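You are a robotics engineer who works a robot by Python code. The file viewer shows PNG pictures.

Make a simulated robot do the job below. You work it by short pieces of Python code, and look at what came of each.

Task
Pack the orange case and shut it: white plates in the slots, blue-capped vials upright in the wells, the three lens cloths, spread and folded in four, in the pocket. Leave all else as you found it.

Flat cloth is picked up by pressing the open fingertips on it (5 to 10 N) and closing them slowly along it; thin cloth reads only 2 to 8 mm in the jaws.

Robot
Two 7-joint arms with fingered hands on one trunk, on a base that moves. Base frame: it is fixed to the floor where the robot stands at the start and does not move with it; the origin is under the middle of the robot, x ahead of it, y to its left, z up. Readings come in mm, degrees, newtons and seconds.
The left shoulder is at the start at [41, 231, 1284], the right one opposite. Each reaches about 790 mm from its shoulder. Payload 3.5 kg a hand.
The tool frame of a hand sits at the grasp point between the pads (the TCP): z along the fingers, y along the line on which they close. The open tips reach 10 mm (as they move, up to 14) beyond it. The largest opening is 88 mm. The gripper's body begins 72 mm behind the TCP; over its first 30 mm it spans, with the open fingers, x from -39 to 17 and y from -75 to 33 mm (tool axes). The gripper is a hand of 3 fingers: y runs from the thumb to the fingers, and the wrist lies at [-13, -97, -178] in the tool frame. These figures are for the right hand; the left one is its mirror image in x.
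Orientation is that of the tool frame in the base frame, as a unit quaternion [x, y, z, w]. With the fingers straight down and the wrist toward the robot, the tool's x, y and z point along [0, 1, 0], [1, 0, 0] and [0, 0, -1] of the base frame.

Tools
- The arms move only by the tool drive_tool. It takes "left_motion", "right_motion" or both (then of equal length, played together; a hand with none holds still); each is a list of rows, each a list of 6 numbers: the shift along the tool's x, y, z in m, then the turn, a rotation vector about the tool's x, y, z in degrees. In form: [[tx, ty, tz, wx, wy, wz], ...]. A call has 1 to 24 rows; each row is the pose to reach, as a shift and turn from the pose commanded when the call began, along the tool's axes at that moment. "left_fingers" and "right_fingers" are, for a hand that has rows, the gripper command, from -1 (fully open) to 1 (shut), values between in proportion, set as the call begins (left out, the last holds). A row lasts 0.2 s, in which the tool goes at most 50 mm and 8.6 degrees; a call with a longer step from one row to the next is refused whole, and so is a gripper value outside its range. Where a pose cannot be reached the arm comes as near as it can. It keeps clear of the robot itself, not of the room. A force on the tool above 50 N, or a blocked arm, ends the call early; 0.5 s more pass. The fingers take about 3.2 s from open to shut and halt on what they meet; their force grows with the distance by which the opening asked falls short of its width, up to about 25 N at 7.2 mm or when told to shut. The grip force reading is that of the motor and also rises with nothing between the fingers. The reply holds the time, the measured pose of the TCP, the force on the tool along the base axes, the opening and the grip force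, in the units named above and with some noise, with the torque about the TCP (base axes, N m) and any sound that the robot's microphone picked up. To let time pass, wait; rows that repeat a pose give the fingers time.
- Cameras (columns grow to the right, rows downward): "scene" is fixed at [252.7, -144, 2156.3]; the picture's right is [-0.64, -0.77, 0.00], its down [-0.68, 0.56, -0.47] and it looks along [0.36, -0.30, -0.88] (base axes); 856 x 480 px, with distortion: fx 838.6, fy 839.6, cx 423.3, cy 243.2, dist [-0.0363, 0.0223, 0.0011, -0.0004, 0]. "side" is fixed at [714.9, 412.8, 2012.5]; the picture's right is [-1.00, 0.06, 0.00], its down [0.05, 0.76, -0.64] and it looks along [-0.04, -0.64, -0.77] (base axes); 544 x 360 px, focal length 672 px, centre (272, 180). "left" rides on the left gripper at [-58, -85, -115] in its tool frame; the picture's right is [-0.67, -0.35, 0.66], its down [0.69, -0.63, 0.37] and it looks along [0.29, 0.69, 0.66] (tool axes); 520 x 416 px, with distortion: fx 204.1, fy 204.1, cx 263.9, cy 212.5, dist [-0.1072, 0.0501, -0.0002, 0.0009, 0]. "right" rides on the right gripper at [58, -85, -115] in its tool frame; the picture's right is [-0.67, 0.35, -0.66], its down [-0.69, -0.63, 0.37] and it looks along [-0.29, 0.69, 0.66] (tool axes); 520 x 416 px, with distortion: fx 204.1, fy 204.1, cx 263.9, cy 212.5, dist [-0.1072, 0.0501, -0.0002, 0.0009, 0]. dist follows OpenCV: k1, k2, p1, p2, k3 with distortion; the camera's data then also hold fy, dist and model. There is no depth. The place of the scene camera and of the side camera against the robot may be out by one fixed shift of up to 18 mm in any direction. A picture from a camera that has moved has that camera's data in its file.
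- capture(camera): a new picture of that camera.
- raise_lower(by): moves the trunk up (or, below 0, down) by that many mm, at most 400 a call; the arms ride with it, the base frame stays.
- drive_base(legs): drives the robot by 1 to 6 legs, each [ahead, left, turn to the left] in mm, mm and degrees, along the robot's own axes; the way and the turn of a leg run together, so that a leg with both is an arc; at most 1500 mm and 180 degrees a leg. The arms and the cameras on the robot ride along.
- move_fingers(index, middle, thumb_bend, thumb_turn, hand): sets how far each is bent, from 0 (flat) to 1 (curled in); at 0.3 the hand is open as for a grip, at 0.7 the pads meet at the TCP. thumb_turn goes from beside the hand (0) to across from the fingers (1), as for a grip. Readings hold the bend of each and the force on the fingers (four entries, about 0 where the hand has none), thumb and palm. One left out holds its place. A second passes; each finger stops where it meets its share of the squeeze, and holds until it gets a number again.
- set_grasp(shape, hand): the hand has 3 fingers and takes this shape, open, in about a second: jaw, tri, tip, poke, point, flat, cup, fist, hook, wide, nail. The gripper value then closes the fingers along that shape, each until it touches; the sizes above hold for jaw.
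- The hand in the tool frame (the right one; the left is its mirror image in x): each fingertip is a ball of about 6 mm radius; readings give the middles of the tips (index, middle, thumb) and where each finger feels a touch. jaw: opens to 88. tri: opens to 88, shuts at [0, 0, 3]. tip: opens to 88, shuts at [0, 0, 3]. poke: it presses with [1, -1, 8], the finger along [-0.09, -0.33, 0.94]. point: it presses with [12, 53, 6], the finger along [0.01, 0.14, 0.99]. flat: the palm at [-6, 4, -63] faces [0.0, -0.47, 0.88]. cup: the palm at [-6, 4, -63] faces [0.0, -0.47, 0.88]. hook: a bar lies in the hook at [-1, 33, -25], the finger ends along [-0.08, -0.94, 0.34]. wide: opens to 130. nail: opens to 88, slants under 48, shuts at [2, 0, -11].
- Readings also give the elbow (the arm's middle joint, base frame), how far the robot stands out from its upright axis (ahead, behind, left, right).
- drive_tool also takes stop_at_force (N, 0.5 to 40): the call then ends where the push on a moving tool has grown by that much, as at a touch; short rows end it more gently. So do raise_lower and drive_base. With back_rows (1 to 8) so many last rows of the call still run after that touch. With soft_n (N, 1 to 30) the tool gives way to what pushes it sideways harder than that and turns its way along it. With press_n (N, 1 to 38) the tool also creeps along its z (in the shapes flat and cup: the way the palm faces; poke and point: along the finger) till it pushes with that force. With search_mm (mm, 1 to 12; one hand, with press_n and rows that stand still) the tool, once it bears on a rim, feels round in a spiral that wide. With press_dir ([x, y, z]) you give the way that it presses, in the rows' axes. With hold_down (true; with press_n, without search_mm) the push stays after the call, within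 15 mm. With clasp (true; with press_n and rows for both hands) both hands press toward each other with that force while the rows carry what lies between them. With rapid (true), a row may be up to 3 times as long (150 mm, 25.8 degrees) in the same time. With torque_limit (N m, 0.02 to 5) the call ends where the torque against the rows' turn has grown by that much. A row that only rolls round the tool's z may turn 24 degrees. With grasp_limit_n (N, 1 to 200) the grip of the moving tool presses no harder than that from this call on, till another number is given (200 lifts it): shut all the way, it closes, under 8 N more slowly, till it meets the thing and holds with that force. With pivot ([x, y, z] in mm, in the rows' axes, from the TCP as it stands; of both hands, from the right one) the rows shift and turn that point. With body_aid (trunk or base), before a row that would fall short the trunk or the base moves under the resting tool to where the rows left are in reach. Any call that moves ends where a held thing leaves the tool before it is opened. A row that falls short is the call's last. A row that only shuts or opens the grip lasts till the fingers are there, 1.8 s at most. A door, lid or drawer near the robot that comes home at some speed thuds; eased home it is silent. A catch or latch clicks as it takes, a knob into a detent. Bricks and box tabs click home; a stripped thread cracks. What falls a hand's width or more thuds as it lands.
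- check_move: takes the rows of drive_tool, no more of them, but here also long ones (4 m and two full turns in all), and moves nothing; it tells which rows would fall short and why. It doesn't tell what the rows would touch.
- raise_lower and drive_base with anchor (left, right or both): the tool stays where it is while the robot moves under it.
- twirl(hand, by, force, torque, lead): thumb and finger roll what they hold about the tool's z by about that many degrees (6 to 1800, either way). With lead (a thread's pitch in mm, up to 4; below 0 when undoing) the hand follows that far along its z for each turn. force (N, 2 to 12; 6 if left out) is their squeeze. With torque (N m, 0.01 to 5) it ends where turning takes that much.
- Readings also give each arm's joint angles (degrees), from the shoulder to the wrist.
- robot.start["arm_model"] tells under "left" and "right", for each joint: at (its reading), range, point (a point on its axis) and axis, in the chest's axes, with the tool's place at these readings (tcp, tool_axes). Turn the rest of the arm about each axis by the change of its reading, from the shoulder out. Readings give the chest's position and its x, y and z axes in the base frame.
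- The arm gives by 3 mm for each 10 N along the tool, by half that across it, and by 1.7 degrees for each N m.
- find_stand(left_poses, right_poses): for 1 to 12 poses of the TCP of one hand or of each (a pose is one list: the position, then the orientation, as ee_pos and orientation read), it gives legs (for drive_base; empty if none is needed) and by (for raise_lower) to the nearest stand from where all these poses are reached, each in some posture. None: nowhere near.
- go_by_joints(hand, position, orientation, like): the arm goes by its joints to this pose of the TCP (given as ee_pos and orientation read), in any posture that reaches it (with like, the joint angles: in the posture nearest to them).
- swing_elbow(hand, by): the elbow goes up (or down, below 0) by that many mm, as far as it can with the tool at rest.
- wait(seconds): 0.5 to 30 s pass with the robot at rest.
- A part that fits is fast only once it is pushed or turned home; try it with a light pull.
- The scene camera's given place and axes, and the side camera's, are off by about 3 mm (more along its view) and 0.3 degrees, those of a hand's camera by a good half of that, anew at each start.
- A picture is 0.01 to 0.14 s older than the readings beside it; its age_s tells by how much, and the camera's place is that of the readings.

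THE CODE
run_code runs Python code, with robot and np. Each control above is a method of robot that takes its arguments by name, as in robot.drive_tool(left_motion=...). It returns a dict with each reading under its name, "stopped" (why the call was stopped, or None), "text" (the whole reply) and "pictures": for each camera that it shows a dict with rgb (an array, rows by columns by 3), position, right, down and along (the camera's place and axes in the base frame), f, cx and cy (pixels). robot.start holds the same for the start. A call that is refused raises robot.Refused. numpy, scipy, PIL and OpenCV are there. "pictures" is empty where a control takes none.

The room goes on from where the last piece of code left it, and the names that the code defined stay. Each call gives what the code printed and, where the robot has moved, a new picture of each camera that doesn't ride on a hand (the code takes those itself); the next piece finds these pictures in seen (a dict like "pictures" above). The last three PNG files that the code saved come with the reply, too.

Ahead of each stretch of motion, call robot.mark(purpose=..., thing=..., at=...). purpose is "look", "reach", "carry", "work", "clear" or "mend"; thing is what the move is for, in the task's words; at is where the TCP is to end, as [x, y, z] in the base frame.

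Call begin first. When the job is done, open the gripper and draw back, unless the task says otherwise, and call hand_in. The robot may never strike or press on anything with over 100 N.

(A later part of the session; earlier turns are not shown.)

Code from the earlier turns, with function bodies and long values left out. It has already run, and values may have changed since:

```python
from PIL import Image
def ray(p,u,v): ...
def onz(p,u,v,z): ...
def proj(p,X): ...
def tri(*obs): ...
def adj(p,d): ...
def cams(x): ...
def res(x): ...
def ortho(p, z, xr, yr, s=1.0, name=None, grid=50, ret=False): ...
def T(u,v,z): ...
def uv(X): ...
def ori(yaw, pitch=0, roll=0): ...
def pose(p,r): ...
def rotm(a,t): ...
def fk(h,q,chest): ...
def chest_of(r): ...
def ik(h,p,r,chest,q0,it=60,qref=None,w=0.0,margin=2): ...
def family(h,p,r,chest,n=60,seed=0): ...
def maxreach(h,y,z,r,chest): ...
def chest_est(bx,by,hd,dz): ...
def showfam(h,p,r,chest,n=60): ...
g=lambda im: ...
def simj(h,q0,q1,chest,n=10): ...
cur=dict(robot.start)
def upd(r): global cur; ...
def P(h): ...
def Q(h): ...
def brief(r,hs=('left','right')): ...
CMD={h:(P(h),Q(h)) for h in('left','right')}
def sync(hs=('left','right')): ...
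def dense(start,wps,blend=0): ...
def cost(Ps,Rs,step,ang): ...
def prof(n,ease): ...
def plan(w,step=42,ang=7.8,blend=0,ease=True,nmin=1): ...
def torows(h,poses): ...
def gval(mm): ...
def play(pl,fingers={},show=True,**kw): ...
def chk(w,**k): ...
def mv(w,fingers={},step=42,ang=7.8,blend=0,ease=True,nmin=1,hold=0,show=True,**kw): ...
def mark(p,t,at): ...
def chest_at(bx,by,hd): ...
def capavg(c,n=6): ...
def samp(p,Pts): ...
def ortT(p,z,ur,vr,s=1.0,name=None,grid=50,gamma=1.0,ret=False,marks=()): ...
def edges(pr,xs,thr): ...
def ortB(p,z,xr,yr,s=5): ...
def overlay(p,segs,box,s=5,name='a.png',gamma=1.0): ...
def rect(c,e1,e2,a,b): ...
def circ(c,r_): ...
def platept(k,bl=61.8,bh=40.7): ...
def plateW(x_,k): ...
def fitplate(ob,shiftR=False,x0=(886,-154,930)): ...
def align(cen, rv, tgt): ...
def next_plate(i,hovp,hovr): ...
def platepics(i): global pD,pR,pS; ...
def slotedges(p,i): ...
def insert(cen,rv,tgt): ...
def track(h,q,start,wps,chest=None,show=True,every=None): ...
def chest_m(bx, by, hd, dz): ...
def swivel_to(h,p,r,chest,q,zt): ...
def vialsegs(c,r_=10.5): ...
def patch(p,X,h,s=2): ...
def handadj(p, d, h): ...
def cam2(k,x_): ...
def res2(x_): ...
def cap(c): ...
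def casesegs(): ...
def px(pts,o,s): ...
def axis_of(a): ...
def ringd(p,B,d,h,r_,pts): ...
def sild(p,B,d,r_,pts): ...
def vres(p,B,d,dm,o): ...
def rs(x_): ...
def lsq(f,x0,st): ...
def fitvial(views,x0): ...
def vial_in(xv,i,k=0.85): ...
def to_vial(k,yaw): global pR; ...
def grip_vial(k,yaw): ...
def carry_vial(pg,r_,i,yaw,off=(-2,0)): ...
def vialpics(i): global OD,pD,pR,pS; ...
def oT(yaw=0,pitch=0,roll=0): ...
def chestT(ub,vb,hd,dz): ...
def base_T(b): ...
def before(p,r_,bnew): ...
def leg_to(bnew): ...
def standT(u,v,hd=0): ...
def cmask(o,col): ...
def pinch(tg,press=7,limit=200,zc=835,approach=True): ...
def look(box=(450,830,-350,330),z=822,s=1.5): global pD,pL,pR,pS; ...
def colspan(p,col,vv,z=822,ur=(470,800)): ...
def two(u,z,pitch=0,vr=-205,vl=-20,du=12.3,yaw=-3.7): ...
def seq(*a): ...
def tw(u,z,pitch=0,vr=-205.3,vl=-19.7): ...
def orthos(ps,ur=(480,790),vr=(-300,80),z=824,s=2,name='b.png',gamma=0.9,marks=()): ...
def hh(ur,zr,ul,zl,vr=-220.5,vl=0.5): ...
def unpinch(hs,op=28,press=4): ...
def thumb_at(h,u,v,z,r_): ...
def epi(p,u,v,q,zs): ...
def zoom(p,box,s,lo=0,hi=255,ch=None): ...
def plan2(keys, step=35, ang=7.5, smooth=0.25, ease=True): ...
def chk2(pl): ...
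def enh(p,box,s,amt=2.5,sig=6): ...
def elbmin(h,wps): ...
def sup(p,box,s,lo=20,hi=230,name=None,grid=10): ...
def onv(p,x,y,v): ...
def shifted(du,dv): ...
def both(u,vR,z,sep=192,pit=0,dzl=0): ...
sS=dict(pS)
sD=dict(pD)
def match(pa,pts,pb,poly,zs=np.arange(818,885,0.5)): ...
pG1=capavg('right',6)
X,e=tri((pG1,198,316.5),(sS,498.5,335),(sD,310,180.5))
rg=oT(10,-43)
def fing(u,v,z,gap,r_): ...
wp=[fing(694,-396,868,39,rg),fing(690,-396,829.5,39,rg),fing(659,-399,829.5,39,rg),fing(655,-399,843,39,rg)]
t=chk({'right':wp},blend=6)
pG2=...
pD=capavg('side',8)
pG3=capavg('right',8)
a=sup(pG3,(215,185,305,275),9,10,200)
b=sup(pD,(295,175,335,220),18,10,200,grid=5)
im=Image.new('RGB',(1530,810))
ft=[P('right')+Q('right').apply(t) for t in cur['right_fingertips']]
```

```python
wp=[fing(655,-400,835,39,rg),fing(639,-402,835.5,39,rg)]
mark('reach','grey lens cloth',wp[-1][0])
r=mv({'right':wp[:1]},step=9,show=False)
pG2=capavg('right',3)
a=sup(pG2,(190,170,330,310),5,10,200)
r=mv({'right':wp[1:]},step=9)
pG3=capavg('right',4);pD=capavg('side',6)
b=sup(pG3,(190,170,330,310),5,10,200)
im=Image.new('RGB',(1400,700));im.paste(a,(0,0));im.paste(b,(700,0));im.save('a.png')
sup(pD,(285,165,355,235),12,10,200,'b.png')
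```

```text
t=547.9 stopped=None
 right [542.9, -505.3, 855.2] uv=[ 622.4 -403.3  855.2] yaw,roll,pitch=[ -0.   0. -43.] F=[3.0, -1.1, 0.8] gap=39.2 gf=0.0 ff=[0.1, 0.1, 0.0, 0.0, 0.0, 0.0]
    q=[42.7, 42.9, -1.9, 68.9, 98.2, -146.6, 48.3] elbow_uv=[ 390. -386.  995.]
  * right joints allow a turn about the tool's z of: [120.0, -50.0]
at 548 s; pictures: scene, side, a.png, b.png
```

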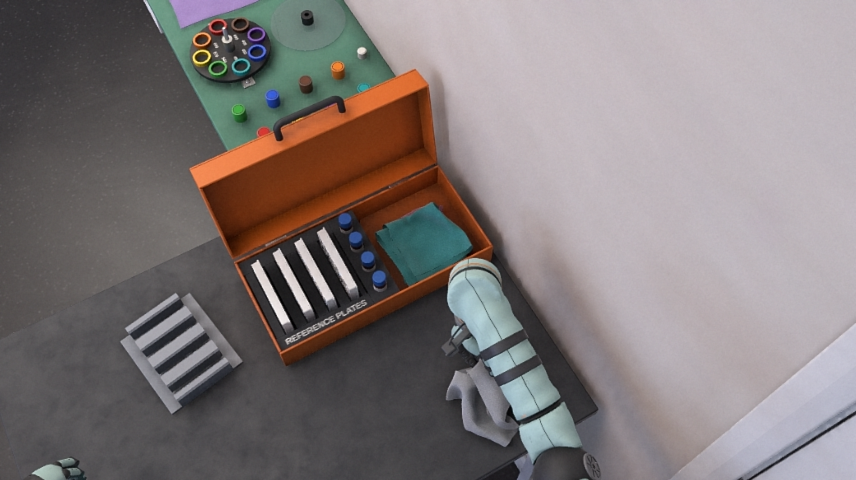

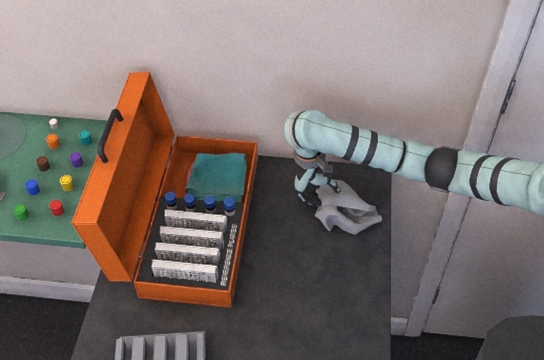

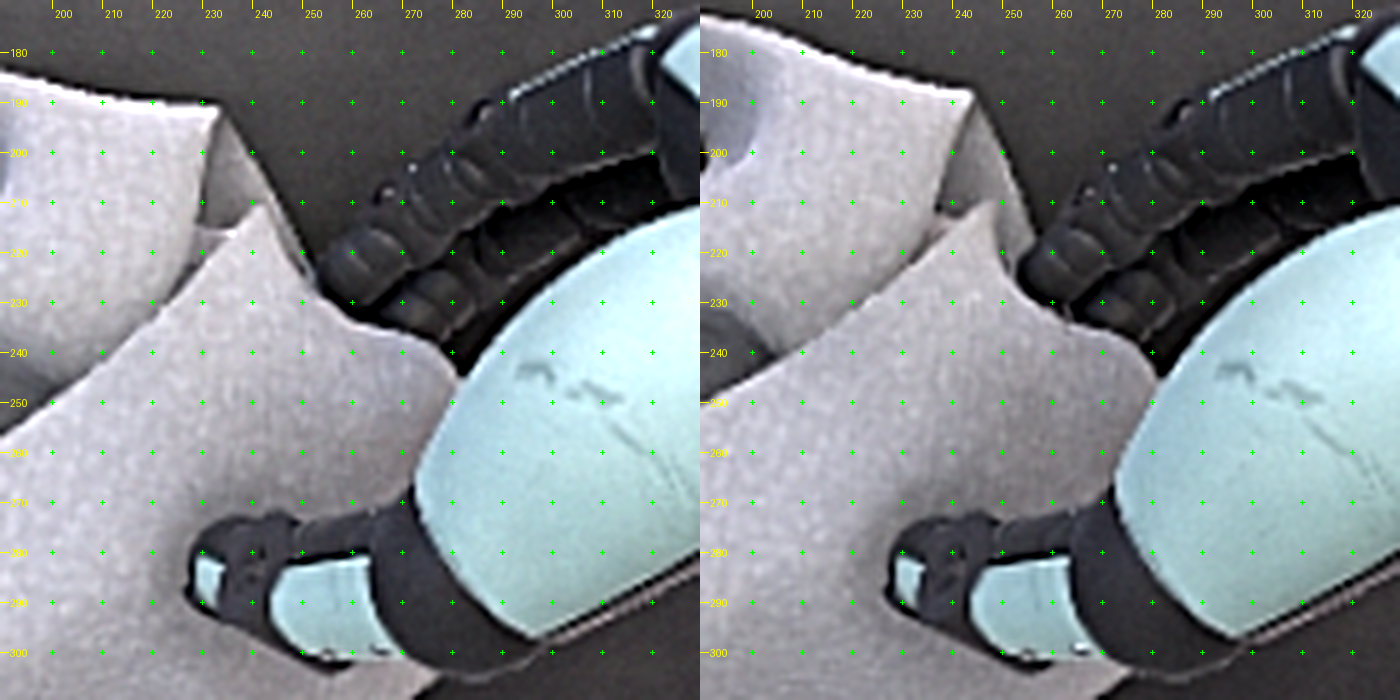

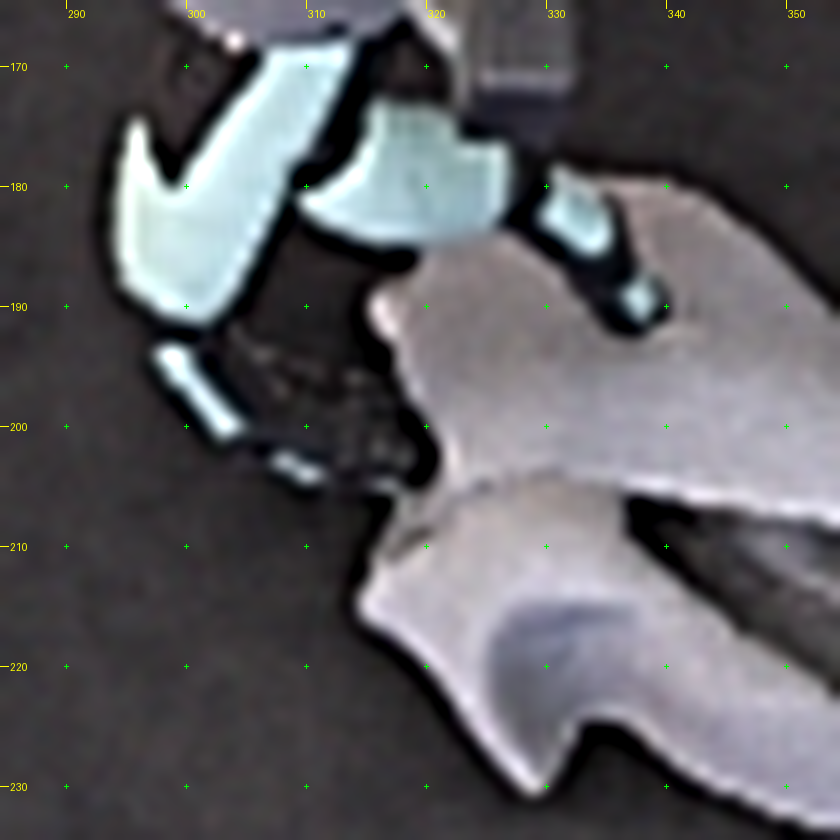

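```python
p0=CMD['right'][0];p1=fing(640,-402,850,0,rg)[0];print(uv(p0),uv(p1))
mark('reach','grey lens cloth',p1)
rows=[(p0+(p1-p0)*s,rg) for s in (0.1,0.24,0.38,0.52,0.66,0.8,0.92,1,1,1,1)]
r=play({'right':rows},{'right':1.0},grasp_limit_n=15)
print(r['right_fingertips'])
pG2=capavg('right',3)
a=sup(pG2,(190,170,330,310),5,10,200)
if r['right_grip_force']>10:
    mark('carry','grey lens cloth',T(650,-385,910))
    r=mv({'right':[(T(650,-385,910),oT(10,-35))]},step=16)
pG3=capavg('right',4);pD=capavg('side',6)
b=sup(pG3,(120,170,330,380),4,10,200,grid=20)
im=Image.new('RGB',(1540,840));im.paste(a,(0,0));im.paste(b,(700,0));im.save('a.png')
sup(pD,(275,145,385,245),9,10,200,'b.png')
```

```text
[ 622.3 -402.9  855.1] [ 637.3 -400.4  856.3]
t=550.6 stopped=None
 right [558.6, -505.5, 856.1] uv=[ 637.9 -400.8  856.1] yaw,roll,pitch=[ -0.   0. -43.] F=[-0.5, -1.1, -0.8] gap=0.0 gf=15.5 ff=[0.0, 0.0, 0.1, 0.1, 0.0, 0.1]
    q=[46.3, 43.8, -6.0, 64.0, 96.0, -141.0, 44.3] elbow_uv=[ 403. -384. 1008.]
  * left_mean force: [2.68, -1.46, -2.08]
  * right_mean force: [-0.52, -1.14, -0.76]
  * right joints allow a turn about the tool's z of: [110.0, -40.0]
[[6.2, 0.7, 2.8], [-11.5, -0.2, 5.0], [-2.2, -5.8, 4.0]]
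t=552.1 stopped=None
 right [573.3, -492.0, 909.8] uv=[ 650.  -385.   909.8] yaw,roll,pitch=[  0.1   0.1 -35. ] F=[2.5, -0.9, 0.2] gap=0.0 gf=15.4 ff=[0.1, 0.0, 0.0, 0.1, 0.0, 0.1]
    q=[46.8, 49.8, -8.1, 74.4, 105.1, -139.9, 51.2] elbow_uv=[ 396. -405. 1029.]
  * right joints allow a turn about the tool's z of: [120.0, -60.0]
at 552 s; pictures: scene, side, a.png, b.png
```

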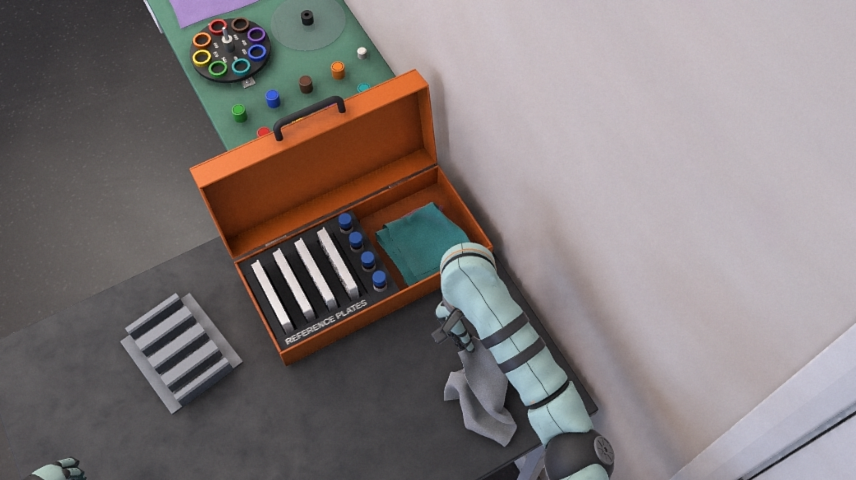

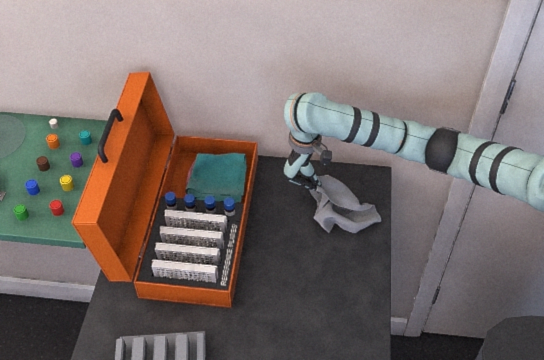

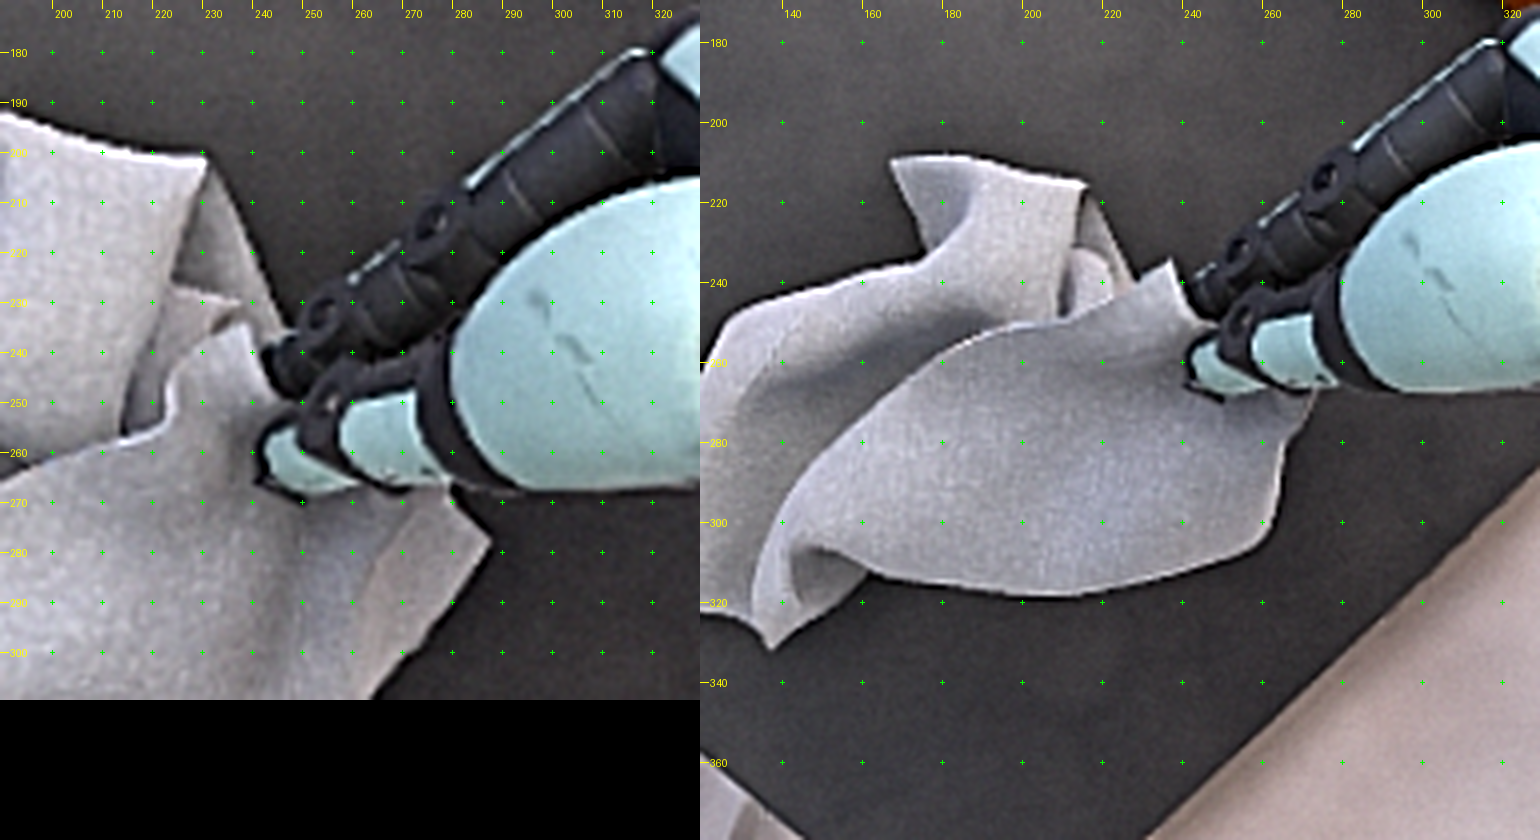

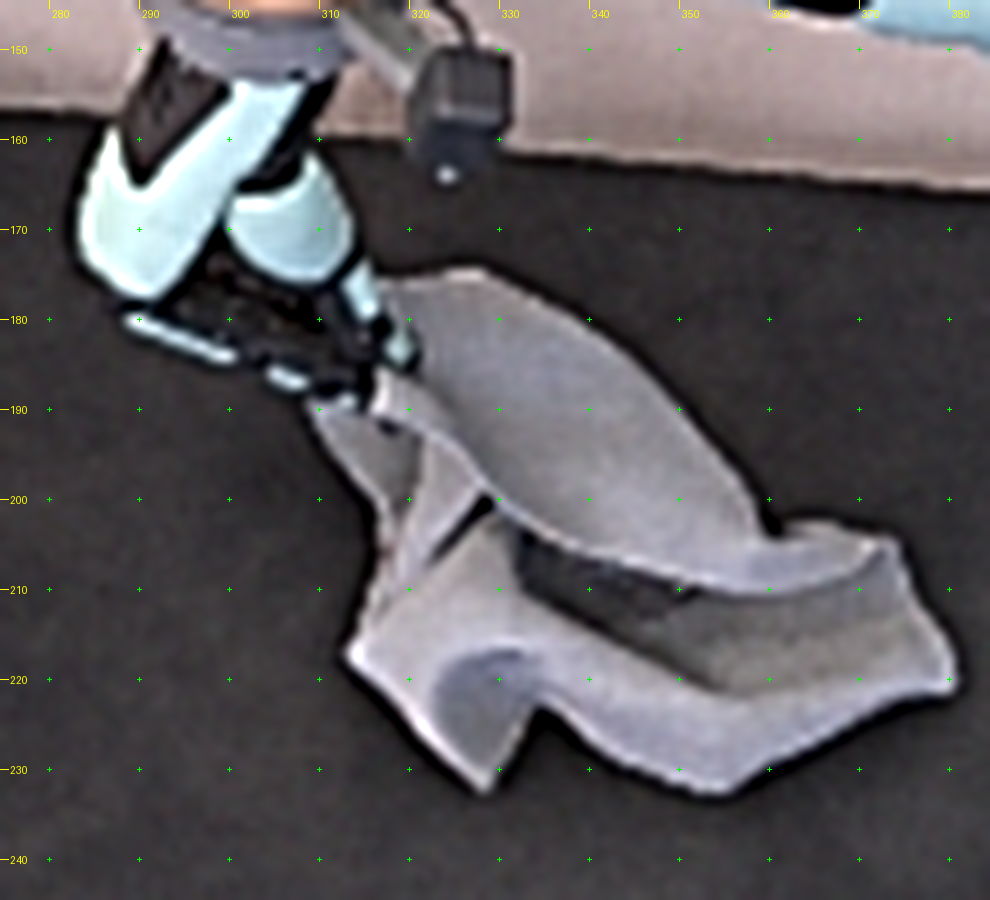

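```python
def ax(r_): return [(uv(T(0,0,0)+r_.apply(e)*100)/100).round(2).tolist() for e in np.eye(3)]
print(ax(oT(0,0,40)))
sg=np.sign(ax(oT(0,0,40))[2][1]);print(sg)   # + roll: fingers toward sg*v
wR=[(T(655,-345,1010),oT(8,-15)),(T(655,-250,1120),oT(5,0,sg*8)),(T(655,-130,1190),oT(0,0,sg*20))]
wL=[(T(720,210,930),oT(-40,0,-sg*15)),(T(690,160,960),oT(-20,0,-sg*35)),(T(660,90,985),oT(0,0,-sg*55))]
track('right',cur['right_joint angles'],CMD['right'],wR)
track('left',cur['left_joint angles'],CMD['left'],wL)
pl=plan2([{'right':a,'left':b} for a,b in zip(wR,wL)],step=30);print(chk2(pl))
```

```text
[[0.0, 0.77, 0.64], [1.0, -0.0, 0.0], [0.0, 0.64, -0.77]]
1.0
[ 655. -345. 1010.] q [  45.   55.   -0.   96.  108. -135.   61.] err 0.1 el [ 382. -427. 1043.] wr [ 610. -364. 1207.]
[ 655. -250. 1120.] q [  56.   57.   -3.  109.  112. -130.   82.] err 0.0 el [ 409. -422. 1086.] wr [ 562. -296. 1294.]
[ 655. -130. 1190.] q [  75.   53.  -17.  108.  115. -128.  107.] err 0.0 el [ 461. -377. 1146.] wr [ 558. -203. 1353.]
min elbow v -428.6
[720. 210. 930.] q [ 64.  56. -49.  83. 112. -67.  14.] err 0.1 el [ 434.  460. 1089.] wr [ 683.  317. 1098.]
[690. 160. 960.] q [ 60.  60. -49.  97. 104. -53.  46.] err 0.1 el [ 415.  480. 1089.] wr [ 637.  299. 1098.]
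[660.  90. 985.] q [ 50.  55. -44. 115.  63. -44.  99.] err 0.2 el [ 398.  476. 1042.] wr [ 563.  243. 1077.]
min elbow v 453.5
every row is in reach sep [622, 603, 585, 566, 543, 518, 494, 470, 446, 419, 388, 358, 331, 311, 300]
at 552 s; pictures: scene, side
```

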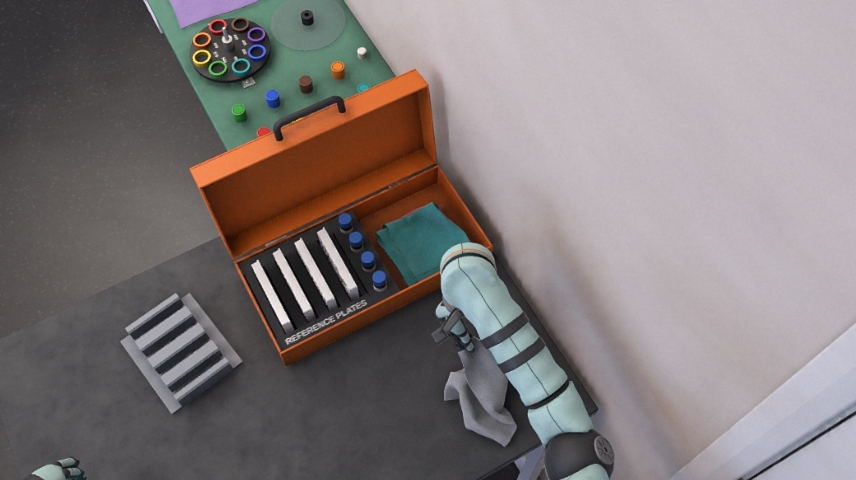

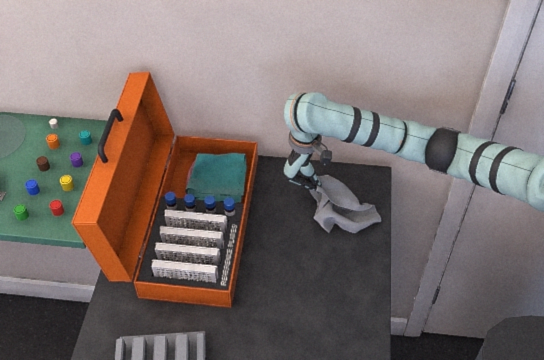

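```python
def fakecam(h,p,r_,ref):
    s=-1 if h=='left' else 1
    Rt=Q(h);c=dict(ref);o=Rt.inv().apply(np.array(ref['position'])-P(h))
    c['position']=p+r_.apply(o)
    for k in('right','down','along'): c[k]=r_.apply(Rt.inv().apply(ref[k]))
    return c
pL=capavg('left',1)
wR=[(T(655,-345,1010),oT(8,-15,5)),(T(655,-250,1120),oT(5,0,20)),(T(655,-130,1190),oT(0,0,35))]
wL=[(T(720,210,930),oT(-50,0,-15)),(T(690,160,960),oT(-45,0,-35)),(T(670,70,975),oT(-40,10,-55))]
print(proj(fakecam('left',*wL[-1],pL),[T(655,-130,z) for z in (1190,1050,950,850)]).round())
track('left',cur['left_joint angles'],CMD['left'],wL)
pl=plan2([{'right':a,'left':b} for a,b in zip(wR,wL)],step=28);t=chk2(pl);print(t,elbmin('right',wR))
mark('carry','grey lens cloth',wR[-1][0])
if t.startswith('every row') and elbmin('right',wR)>-455: r=play(pl)
look()
```

```text
[[466. -50.]
 [379. 134.]
 [351. 201.]
 [330. 250.]]
[720. 210. 930.] q [ 65.  53. -48.  76. 120. -75.   2.] err 0.1 el [ 444.  447. 1087.] wr [ 702.  322. 1099.]
[690. 160. 960.] q [ 65.  51. -47.  77. 133. -76.  14.] err 0.1 el [ 447.  441. 1083.] wr [ 701.  308. 1098.]
[670.  70. 975.] q [ 57.  46. -45.  88. 127. -51.  23.] err 0.0 el [ 435.  432. 1039.] wr [ 661.  256. 1056.]
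min elbow v 431.8
every row is in reach sep [623, 605, 588, 571, 551, 528, 505, 482, 461, 436, 408, 377, 348, 321, 303, 294] -428.7
t=556.5 stopped=None
 right [621.8, -241.6, 1190.3] uv=[ 654.3 -130.  1190.3] yaw,roll,pitch=[-10.   35.   -0.1] F=[0.0, 2.5, -2.2] gap=0.0 gf=14.9 ff=[0.0, 0.1, 0.1, 0.1, 0.0, 0.1]
    q=[66.4, 50.3, -6.5, 109.6, 111.5, -118.3, 104.4] elbow_uv=[ 448. -384. 1104.]
 left [672.1, -46.1, 974.8] uv=[669.9  71.3 974.8] yaw,roll,pitch=[-49.7 -55.1   9.7] F=[0.9, 1.8, -1.0] gap=32.0 gf=0.0 ff=[0.0, 0.0, 0.2, 0.0, 0.0, 0.0]
    q=[56.7, 46.9, -44.3, 88.1, 127.6, -51.8, 23.1] elbow_uv=[ 432.  432. 1040.]
  * left joints allow a turn about the tool's z of: [80.0, -130.0]
  * right joints allow a turn about the tool's z of: [90.0, -110.0]
at 557 s; pictures: scene, side, a.png
```

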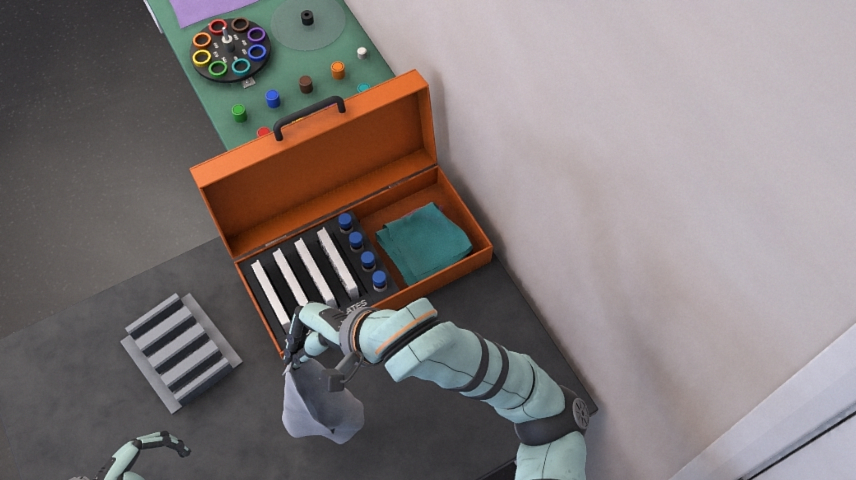

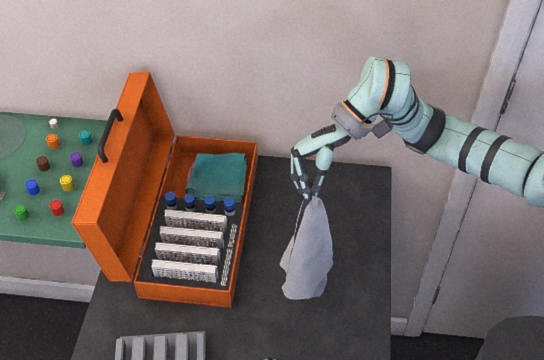

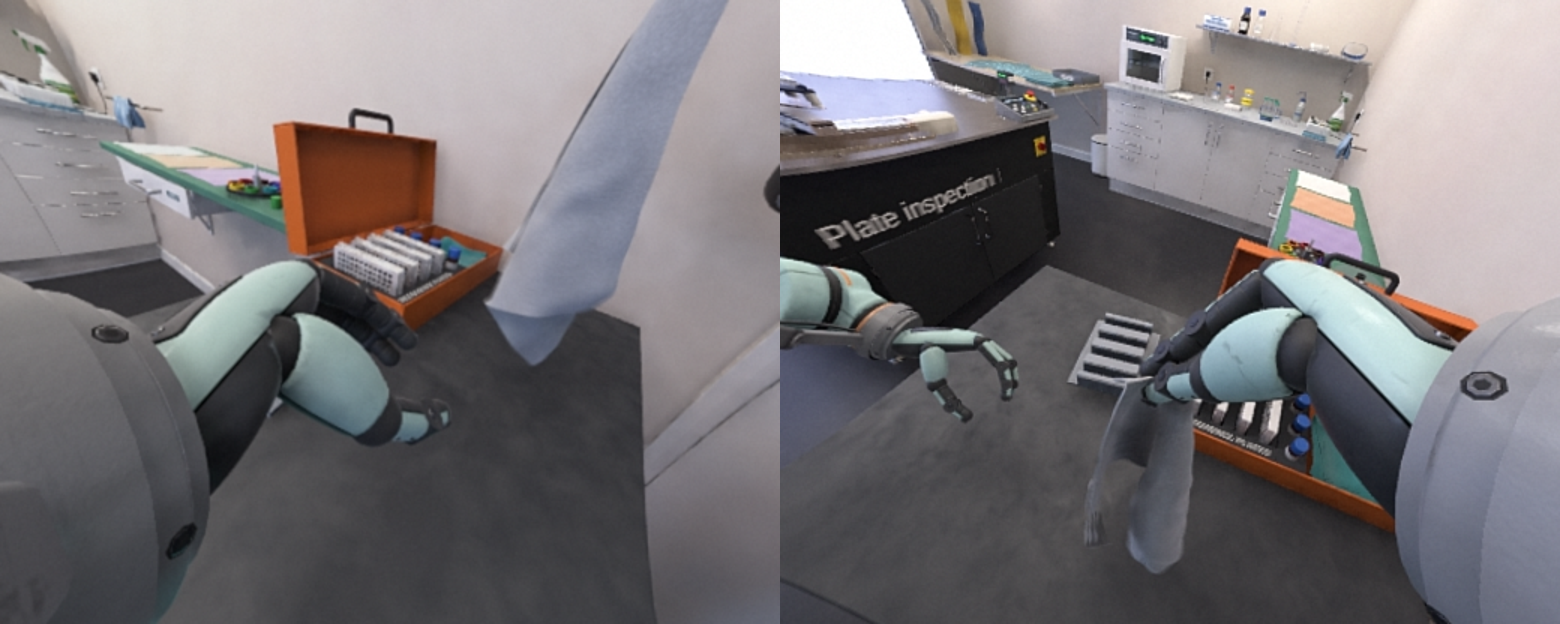

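```python
import time
time.sleep(2)
pL=capavg('left',4);pR=capavg('right',4);pD=capavg('side',4);pS=capavg('scene',4)
a=sup(pL,(300,0,500,260),4,20,220,grid=20);b=sup(pR,(180,230,310,400),6,10,160,grid=20)
im=Image.new('RGB',(1580,1040));im.paste(a,(0,0));im.paste(b,(800,0));im.save('a.png')
a=sup(pS,(265,345,380,460),7,20,220);b=sup(pD,(260,180,350,310),7,20,220)
im=Image.new('RGB',(1435,910));im.paste(a,(0,0));im.paste(b,(805,0));im.save('b.png')
```

```text
at 560 s; pictures: a.png, b.png
```

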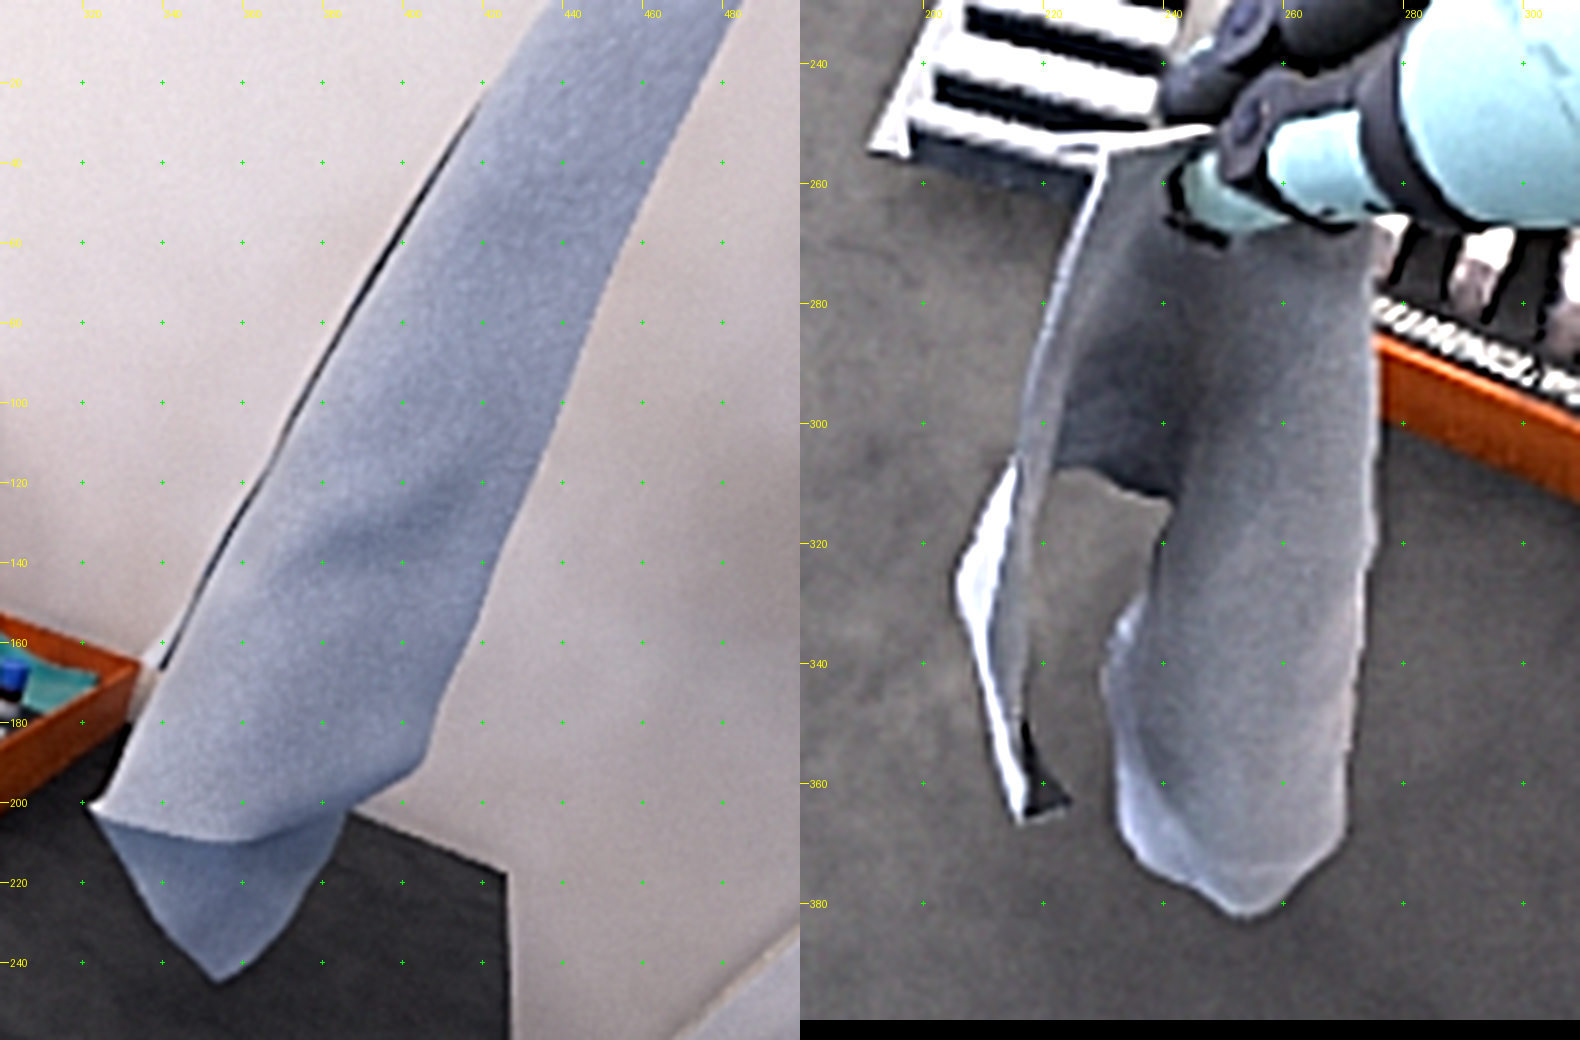

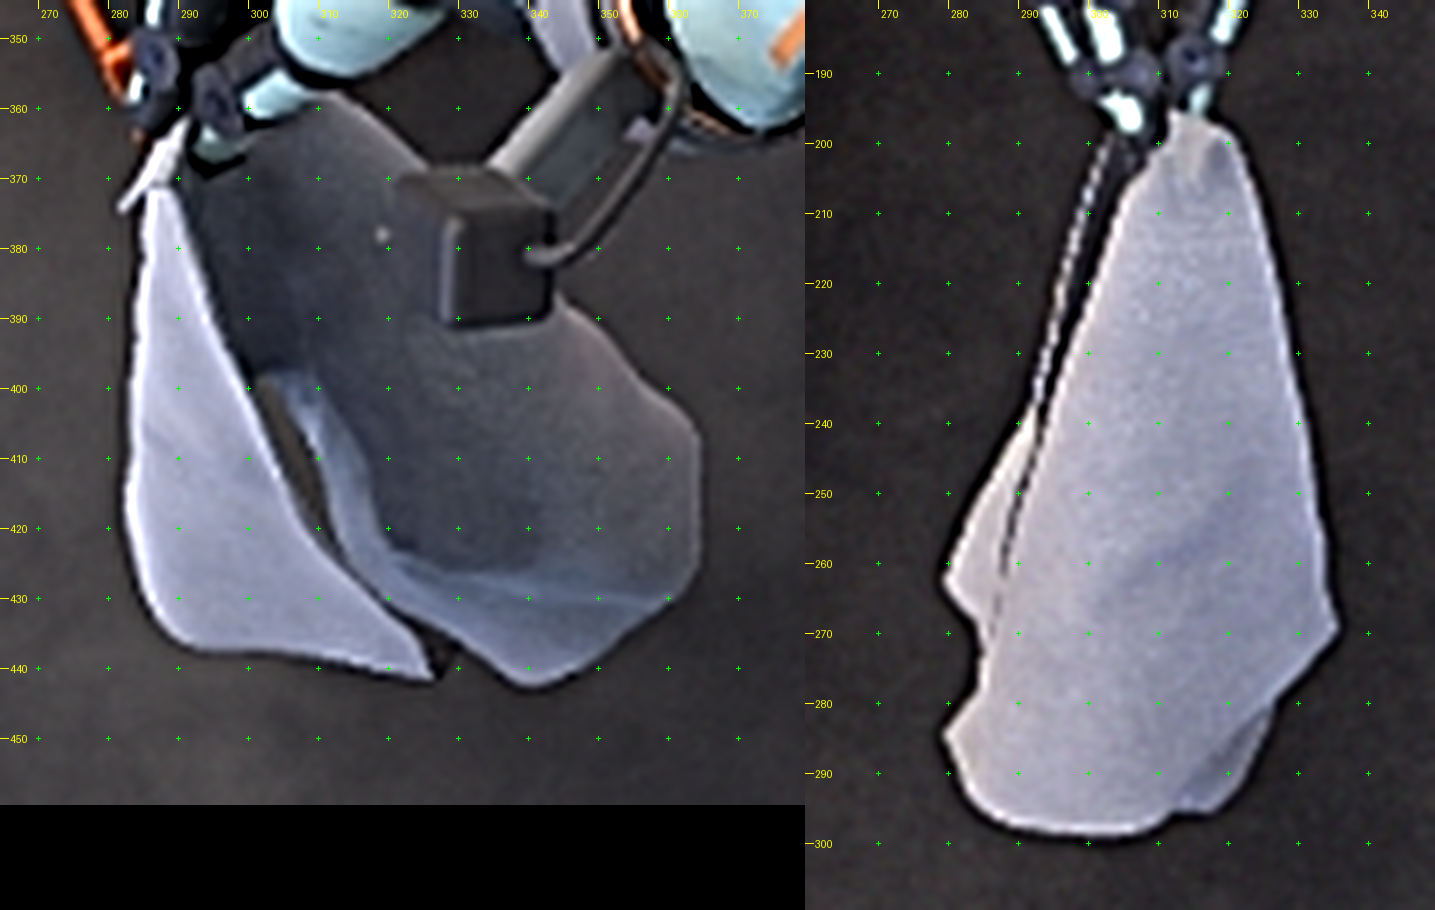

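```python
for n,obs in dict(B=[(pL,406,191),(pD,336,269.5),(pS,327,441.5),(pR,216.5,366)],B2=[(pD,336,269.5),(pS,330,437),(pR,224,363)],Dc=[(pL,354,244),(pS,340,442.5),(pR,254,381)],far=[(pL,321,201),(pD,279.5,285)],Atip=[(pS,282,374),(pR,222,254)]).items():
    X,e=tri(*obs);print(n,uv(X),e)
print(match(pL,[(410,175),(420,150),(432,120),(443,88),(452,65)],pS,[(327,441.5),(325,435),(318,429),(310,421),(303,406),(295,388),(289,372)],np.arange(900,1200,0.5)))
print(match(pL,[(398,196),(388,201),(375,207),(360,210),(340,207)],pS,[(327,441.5),(312,439),(300,437.5),(290,436.5),(285,432),(283,420)],np.arange(880,1100,0.5)))
```

```text
B [ 597.2 -125.6  992.1] [1.3, 1.4, 1.2, 1.8]
B2 [ 601.8 -131.9  985.2] [6.5, 2.0, 4.6]
Dc [ 621.1 -167.3  858.4] [3.5, 22.2, 23.8]
far [ 695.8 -117.8  933.2] [0.2, 0.2]
Atip [ 644.5 -109.5 1186.1] [0.1, 0.1]
[[601.0, -125.0, 1012.0, 0.8], [604.0, -122.0, 1044.0, 0.5], [609.0, -109.0, 1076.0, 5.2], [614.0, -113.0, 1104.0, 1.8], [618.0, -114.0, 1121.0, 1.0]]
[[601.0, -126.0, 982.0, 0.2], [610.0, -119.0, 973.0, 0.2], [621.0, -108.0, 962.0, 0.1], [636.0, -90.0, 958.0, 0.1], [660.0, -82.0, 954.0, 0.3]]
at 560 s; pictures: none, as the robot has not moved
```

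```python
pL=capavg('left',10);pR=capavg('right',12);pD=capavg('side',6);pS=capavg('scene',10)
print(uv(pR['position']),uv(pL['position']))
a=sup(pR,(195,290,285,392),9,10,130);b=sup(pS,(275,375,372,452),8,30,170)
im=Image.new('RGB',(1590,918));im.paste(a,(0,0));im.paste(b,(812,0));im.save('a.png')
for x,y in ((270,369),(254,381),(234,371),(230,341),(241,313),(224,363),(216,348)):
    print((x,y),epi(pR,x,y,[pS,pL],[860,900,940,980]))
```

```text
[ 571.2 -147.7 1316.7] [ 620.4  175.6 1077.4]
(270, 369) [(860, [643.0, -212.0], [[372.1, 411.4], [351.5, 227.7]]), (900, [636.0, -206.0], [[369.4, 409.3], [361.7, 213.7]]), (940, [630.0, -200.0], [[366.4, 407.0], [373.3, 197.6]]), (980, [624.0, -195.0], [[363.4, 404.5], [386.6, 178.9]])]
(254, 381) [(860, [615.0, -190.0], [[368.2, 433.1], [362.3, 238.9]]), (900, [611.0, -187.0], [[365.7, 429.6], [372.9, 223.7]]), (940, [608.0, -183.0], [[363.0, 425.9], [385.0, 206.2]]), (980, [604.0, -179.0], [[360.2, 421.9], [398.8, 186.1]])]
(234, 371) [(860, [615.0, -151.0], [[345.6, 445.4], [357.2, 249.3]]), (900, [611.0, -150.0], [[344.4, 441.2], [368.9, 232.6]]), (940, [608.0, -150.0], [[343.1, 436.7], [382.1, 213.5]]), (980, [604.0, -150.0], [[341.8, 431.9], [397.1, 191.5]])]
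(230, 341) [(860, [656.0, -122.0], [[317.3, 431.4], [330.2, 245.9]]), (900, [649.0, -124.0], [[317.8, 428.0], [342.9, 229.1]]), (940, [642.0, -127.0], [[318.4, 424.4], [357.2, 209.7]]), (980, [634.0, -129.0], [[319.0, 420.6], [373.4, 187.4]])]
(241, 313) [(860, [714.0, -120.0], [[299.8, 400.8], [300.5, 231.3]]), (900, [702.0, -122.0], [[301.4, 399.3], [313.3, 215.7]]), (940, [689.0, -124.0], [[303.0, 397.7], [327.8, 197.7]]), (980, [677.0, -127.0], [[304.8, 395.9], [344.4, 177.0]])]
(224, 363) [(860, [619.0, -128.0], [[331.5, 450.2], [351.6, 254.7]]), (900, [615.0, -130.0], [[331.1, 445.7], [364.0, 237.2]]), (940, [611.0, -132.0], [[330.8, 440.8], [378.0, 217.1]]), (980, [607.0, -133.0], [[330.4, 435.7], [393.8, 194.0]])]
(216, 348) [(860, [635.0, -103.0], [[312.3, 449.3], [338.2, 257.9]]), (900, [629.0, -107.0], [[313.1, 444.8], [351.5, 239.7]]), (940, [624.0, -111.0], [[314.0, 440.0], [366.5, 218.8]]), (980, [618.0, -115.0], [[315.0, 434.9], [383.4, 194.8]])]
at 560 s; pictures: a.png
```

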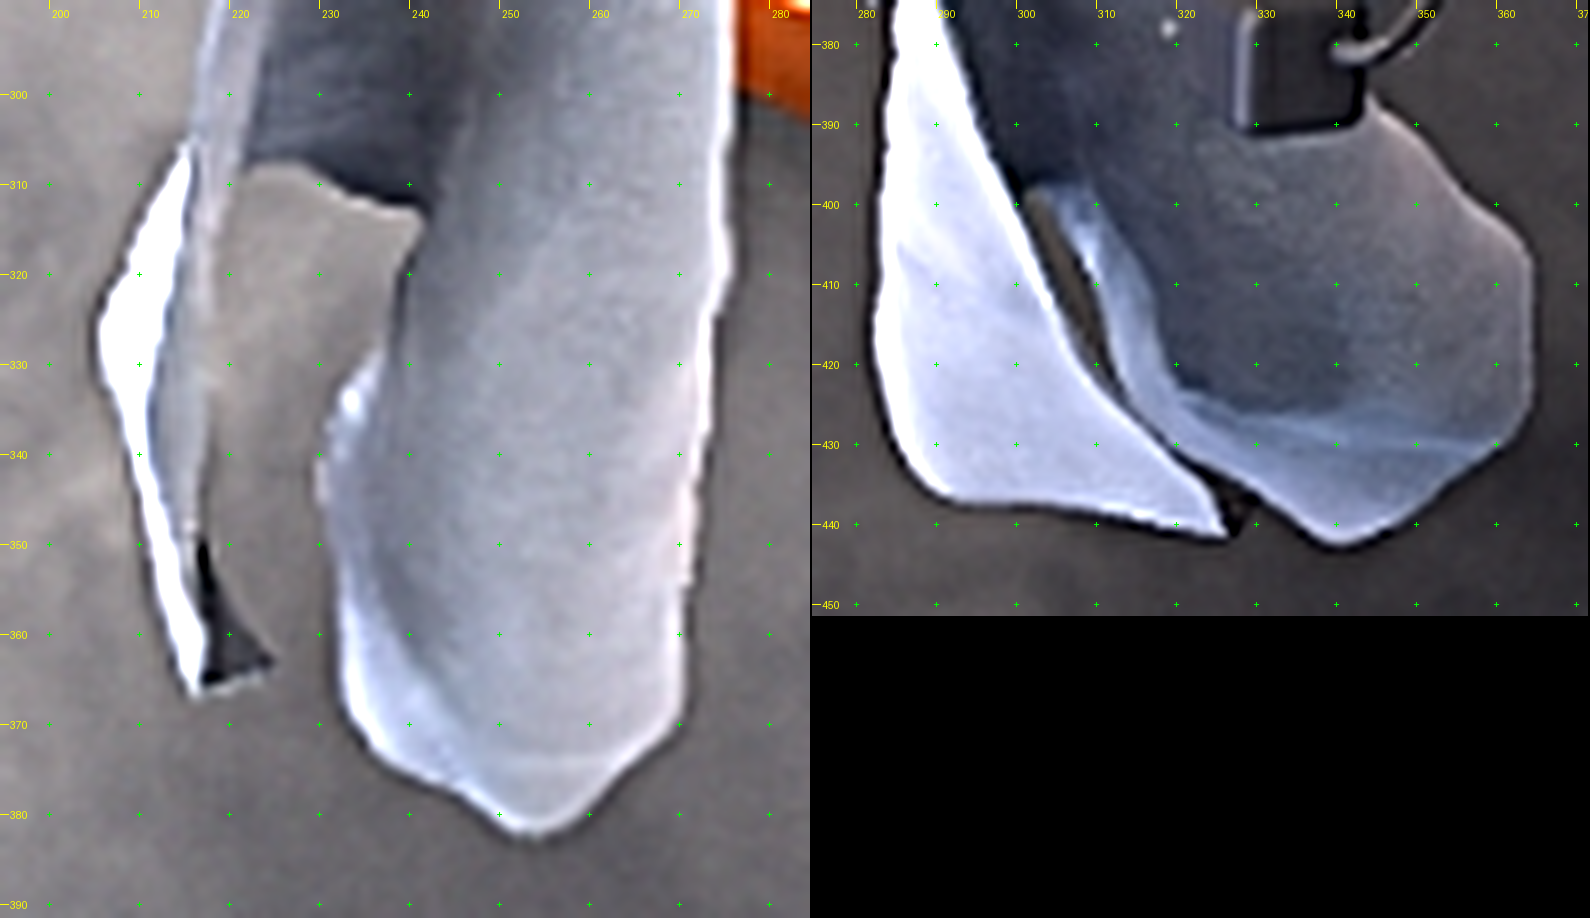

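```python
for tgt in [(T(680,-170,1190),oT(-80,0,30)),(T(680,-130,1190),oT(-80,0,30)),(T(690,-170,1190),oT(-90,0,35)),(T(690,-170,1190),oT(-70,0,35))]:
    track('right',cur['right_joint angles'],CMD['right'],[tgt])
    print(chk({'right':[tgt]}))
for yaw in (20,35):
  Bp=T(665,-100,1000);rl=oT(yaw,0,-85);print(ax(rl))
  track('left',cur['left_joint angles'],CMD['left'],[(Bp-70*rl.apply([0,0,1]),rl),(Bp,rl)])
```

```text
[ 680. -170. 1190.] q [ 163.   44. -146.  104.  128.  -76.  171.] err 3.1 el [ 344. -235. 1452.] wr [ 566.  -93. 1340.]
min elbow v -400.4
every row is in reach
[ 680. -130. 1190.] q [ 164.   36. -146.  101.  134.  -75.  171.] err 1.7 el [ 344. -193. 1455.] wr [ 566.  -52. 1339.]
min elbow v -392.2
every row is in reach
[ 690. -170. 1190.] q [ 160.   40. -146.   95.  136.  -81.  171.] err 37.8 el [ 360. -219. 1445.] wr [ 595.  -85. 1350.]
min elbow v -400.2
right hand would fall short: row 11, 12, 13 (row 11: joint 3, 7 at its end (1 is at the shoulder); short by 4.0 mm and 8.0 degrees; another posture of the arm reaches the last pose; with body_aid the robot looks for a place from which the rows are in reach)
[ 690. -170. 1190.] q [ 163.   50. -145.  110.  112.  -68.  171.] err 0.2 el [ 339. -269. 1448.] wr [ 551. -117. 1328.]
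min elbow v -402.2
every row is in reach
[[-0.03, 0.08, -1.0], [0.94, 0.34, 0.0], [0.34, -0.94, -0.09]]
[ 641.  -34. 1006.] q [ 23.   1. -29. 115.  11. -47. 108.] err 0.2 el [296. 256. 865.] wr [ 489.  100. 1009.]
[ 665. -100. 1000.] q [ 28.  -8. -29. 101.   2. -42. 109.] err 0.0 el [314. 201. 880.] wr [ 513.   34. 1003.]
min elbow v 200.9
[[-0.05, 0.07, -1.0], [0.82, 0.57, 0.0], [0.57, -0.82, -0.09]]
[ 625.  -43. 1006.] q [ 12. -14. -33. 115. -19. -48. 116.] err 0.1 el [234. 181. 865.] wr [ 443.   48. 1009.]
[ 665. -100. 1000.] q [ 21. -22. -29.  99. -29. -42. 120.] err 0.0 el [266. 139. 888.] wr [ 483.  -10. 1003.]
min elbow v 139.2
at 560 s; pictures: scene, side
```

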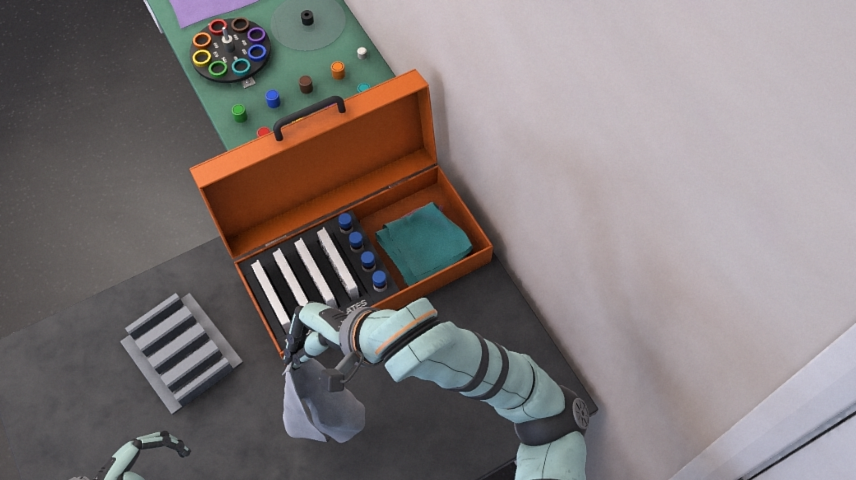

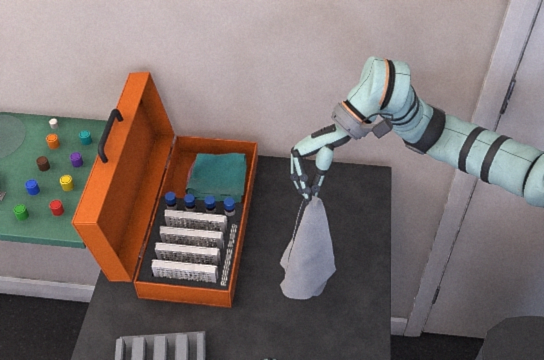

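```python
for tgt in [(T(700,-110,1190),oT(-80,0,65)),(T(700,-70,1190),oT(-80,0,65)),(T(720,-70,1190),oT(-85,0,70)),(T(720,-70,1190),oT(-65,0,55)),(T(720,-70,1190),oT(-75,15,60))]:
    mid=(T(690,-110,1190),oT(-30,0,58))
    track('right',cur['right_joint angles'],CMD['right'],[mid,tgt])
for yaw in (10,25):
  Bp=T(705,-15,1000);rl=oT(yaw,0,-85)
  track('left',cur['left_joint angles'],CMD['left'],[(Bp-70*rl.apply([0,0,1]),rl),(Bp,rl)])
```

```text
[ 690. -110. 1190.] q [  59.   42.   -7.  121.   76. -111.  135.] err 0.1 el [ 448. -356. 1047.] wr [ 527. -198. 1274.]
[ 700. -110. 1190.] q [  64.    7.  -15.  116.   32. -158.  171.] err 0.0 el [ 470. -178. 1005.] wr [ 519.  -44. 1254.]
min elbow v -381.3
[ 690. -110. 1190.] q [  59.   42.   -7.  121.   76. -111.  135.] err 0.1 el [ 448. -356. 1047.] wr [ 527. -198. 1274.]
[ 700.  -70. 1190.] q [  66.    1.  -18.  111.   25. -156.  171.] err 0.2 el [ 466. -144. 1009.] wr [ 519.   -4. 1254.]
min elbow v -381.3
[ 690. -110. 1190.] q [  59.   42.   -7.  121.   76. -111.  135.] err 0.1 el [ 448. -356. 1047.] wr [ 527. -198. 1274.]
[ 720.  -70. 1190.] q [  66.    2.  -20.  105.   14. -146.  171.] err 0.0 el [ 468. -146. 1010.] wr [ 541.   12. 1239.]
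min elbow v -381.3
[ 690. -110. 1190.] q [  59.   42.   -7.  121.   76. -111.  135.] err 0.1 el [ 448. -356. 1047.] wr [ 527. -198. 1274.]
[ 720.  -70. 1190.] q [  70.   11.  -15.  110.   55. -160.  171.] err 0.2 el [ 488. -189. 1038.] wr [ 540.  -47. 1282.]
min elbow v -381.3
[ 690. -110. 1190.] q [  59.   42.   -7.  121.   76. -111.  135.] err 0.1 el [ 448. -356. 1047.] wr [ 527. -198. 1274.]
[ 720.  -70. 1190.] q [  70.   -0.  -19.   99.   19. -158.  171.] err 0.0 el [ 474. -131. 1029.] wr [ 555.   30. 1252.]
min elbow v -381.3
[ 693.   54. 1006.] q [ 33.  29. -27. 107.  45. -30.  97.] err 0.2 el [358. 389. 921.] wr [ 566.  212. 1009.]
[ 705.  -15. 1000.] q [ 37.  17. -28. 100.  37. -33.  98.] err 0.0 el [374. 322. 908.] wr [ 579.  144. 1003.]
min elbow v 321.5
[ 676.   48. 1006.] q [ 23.  10. -20. 116.  19. -46. 107.] err 0.2 el [301. 303. 868.] wr [ 512.  169. 1009.]
[ 705.  -15. 1000.] q [ 29.   0. -22. 104.  10. -42. 107.] err 0.1 el [326. 247. 877.] wr [ 542.  106. 1003.]
min elbow v 246.9
at 560 s; pictures: none, as the robot has not moved
```

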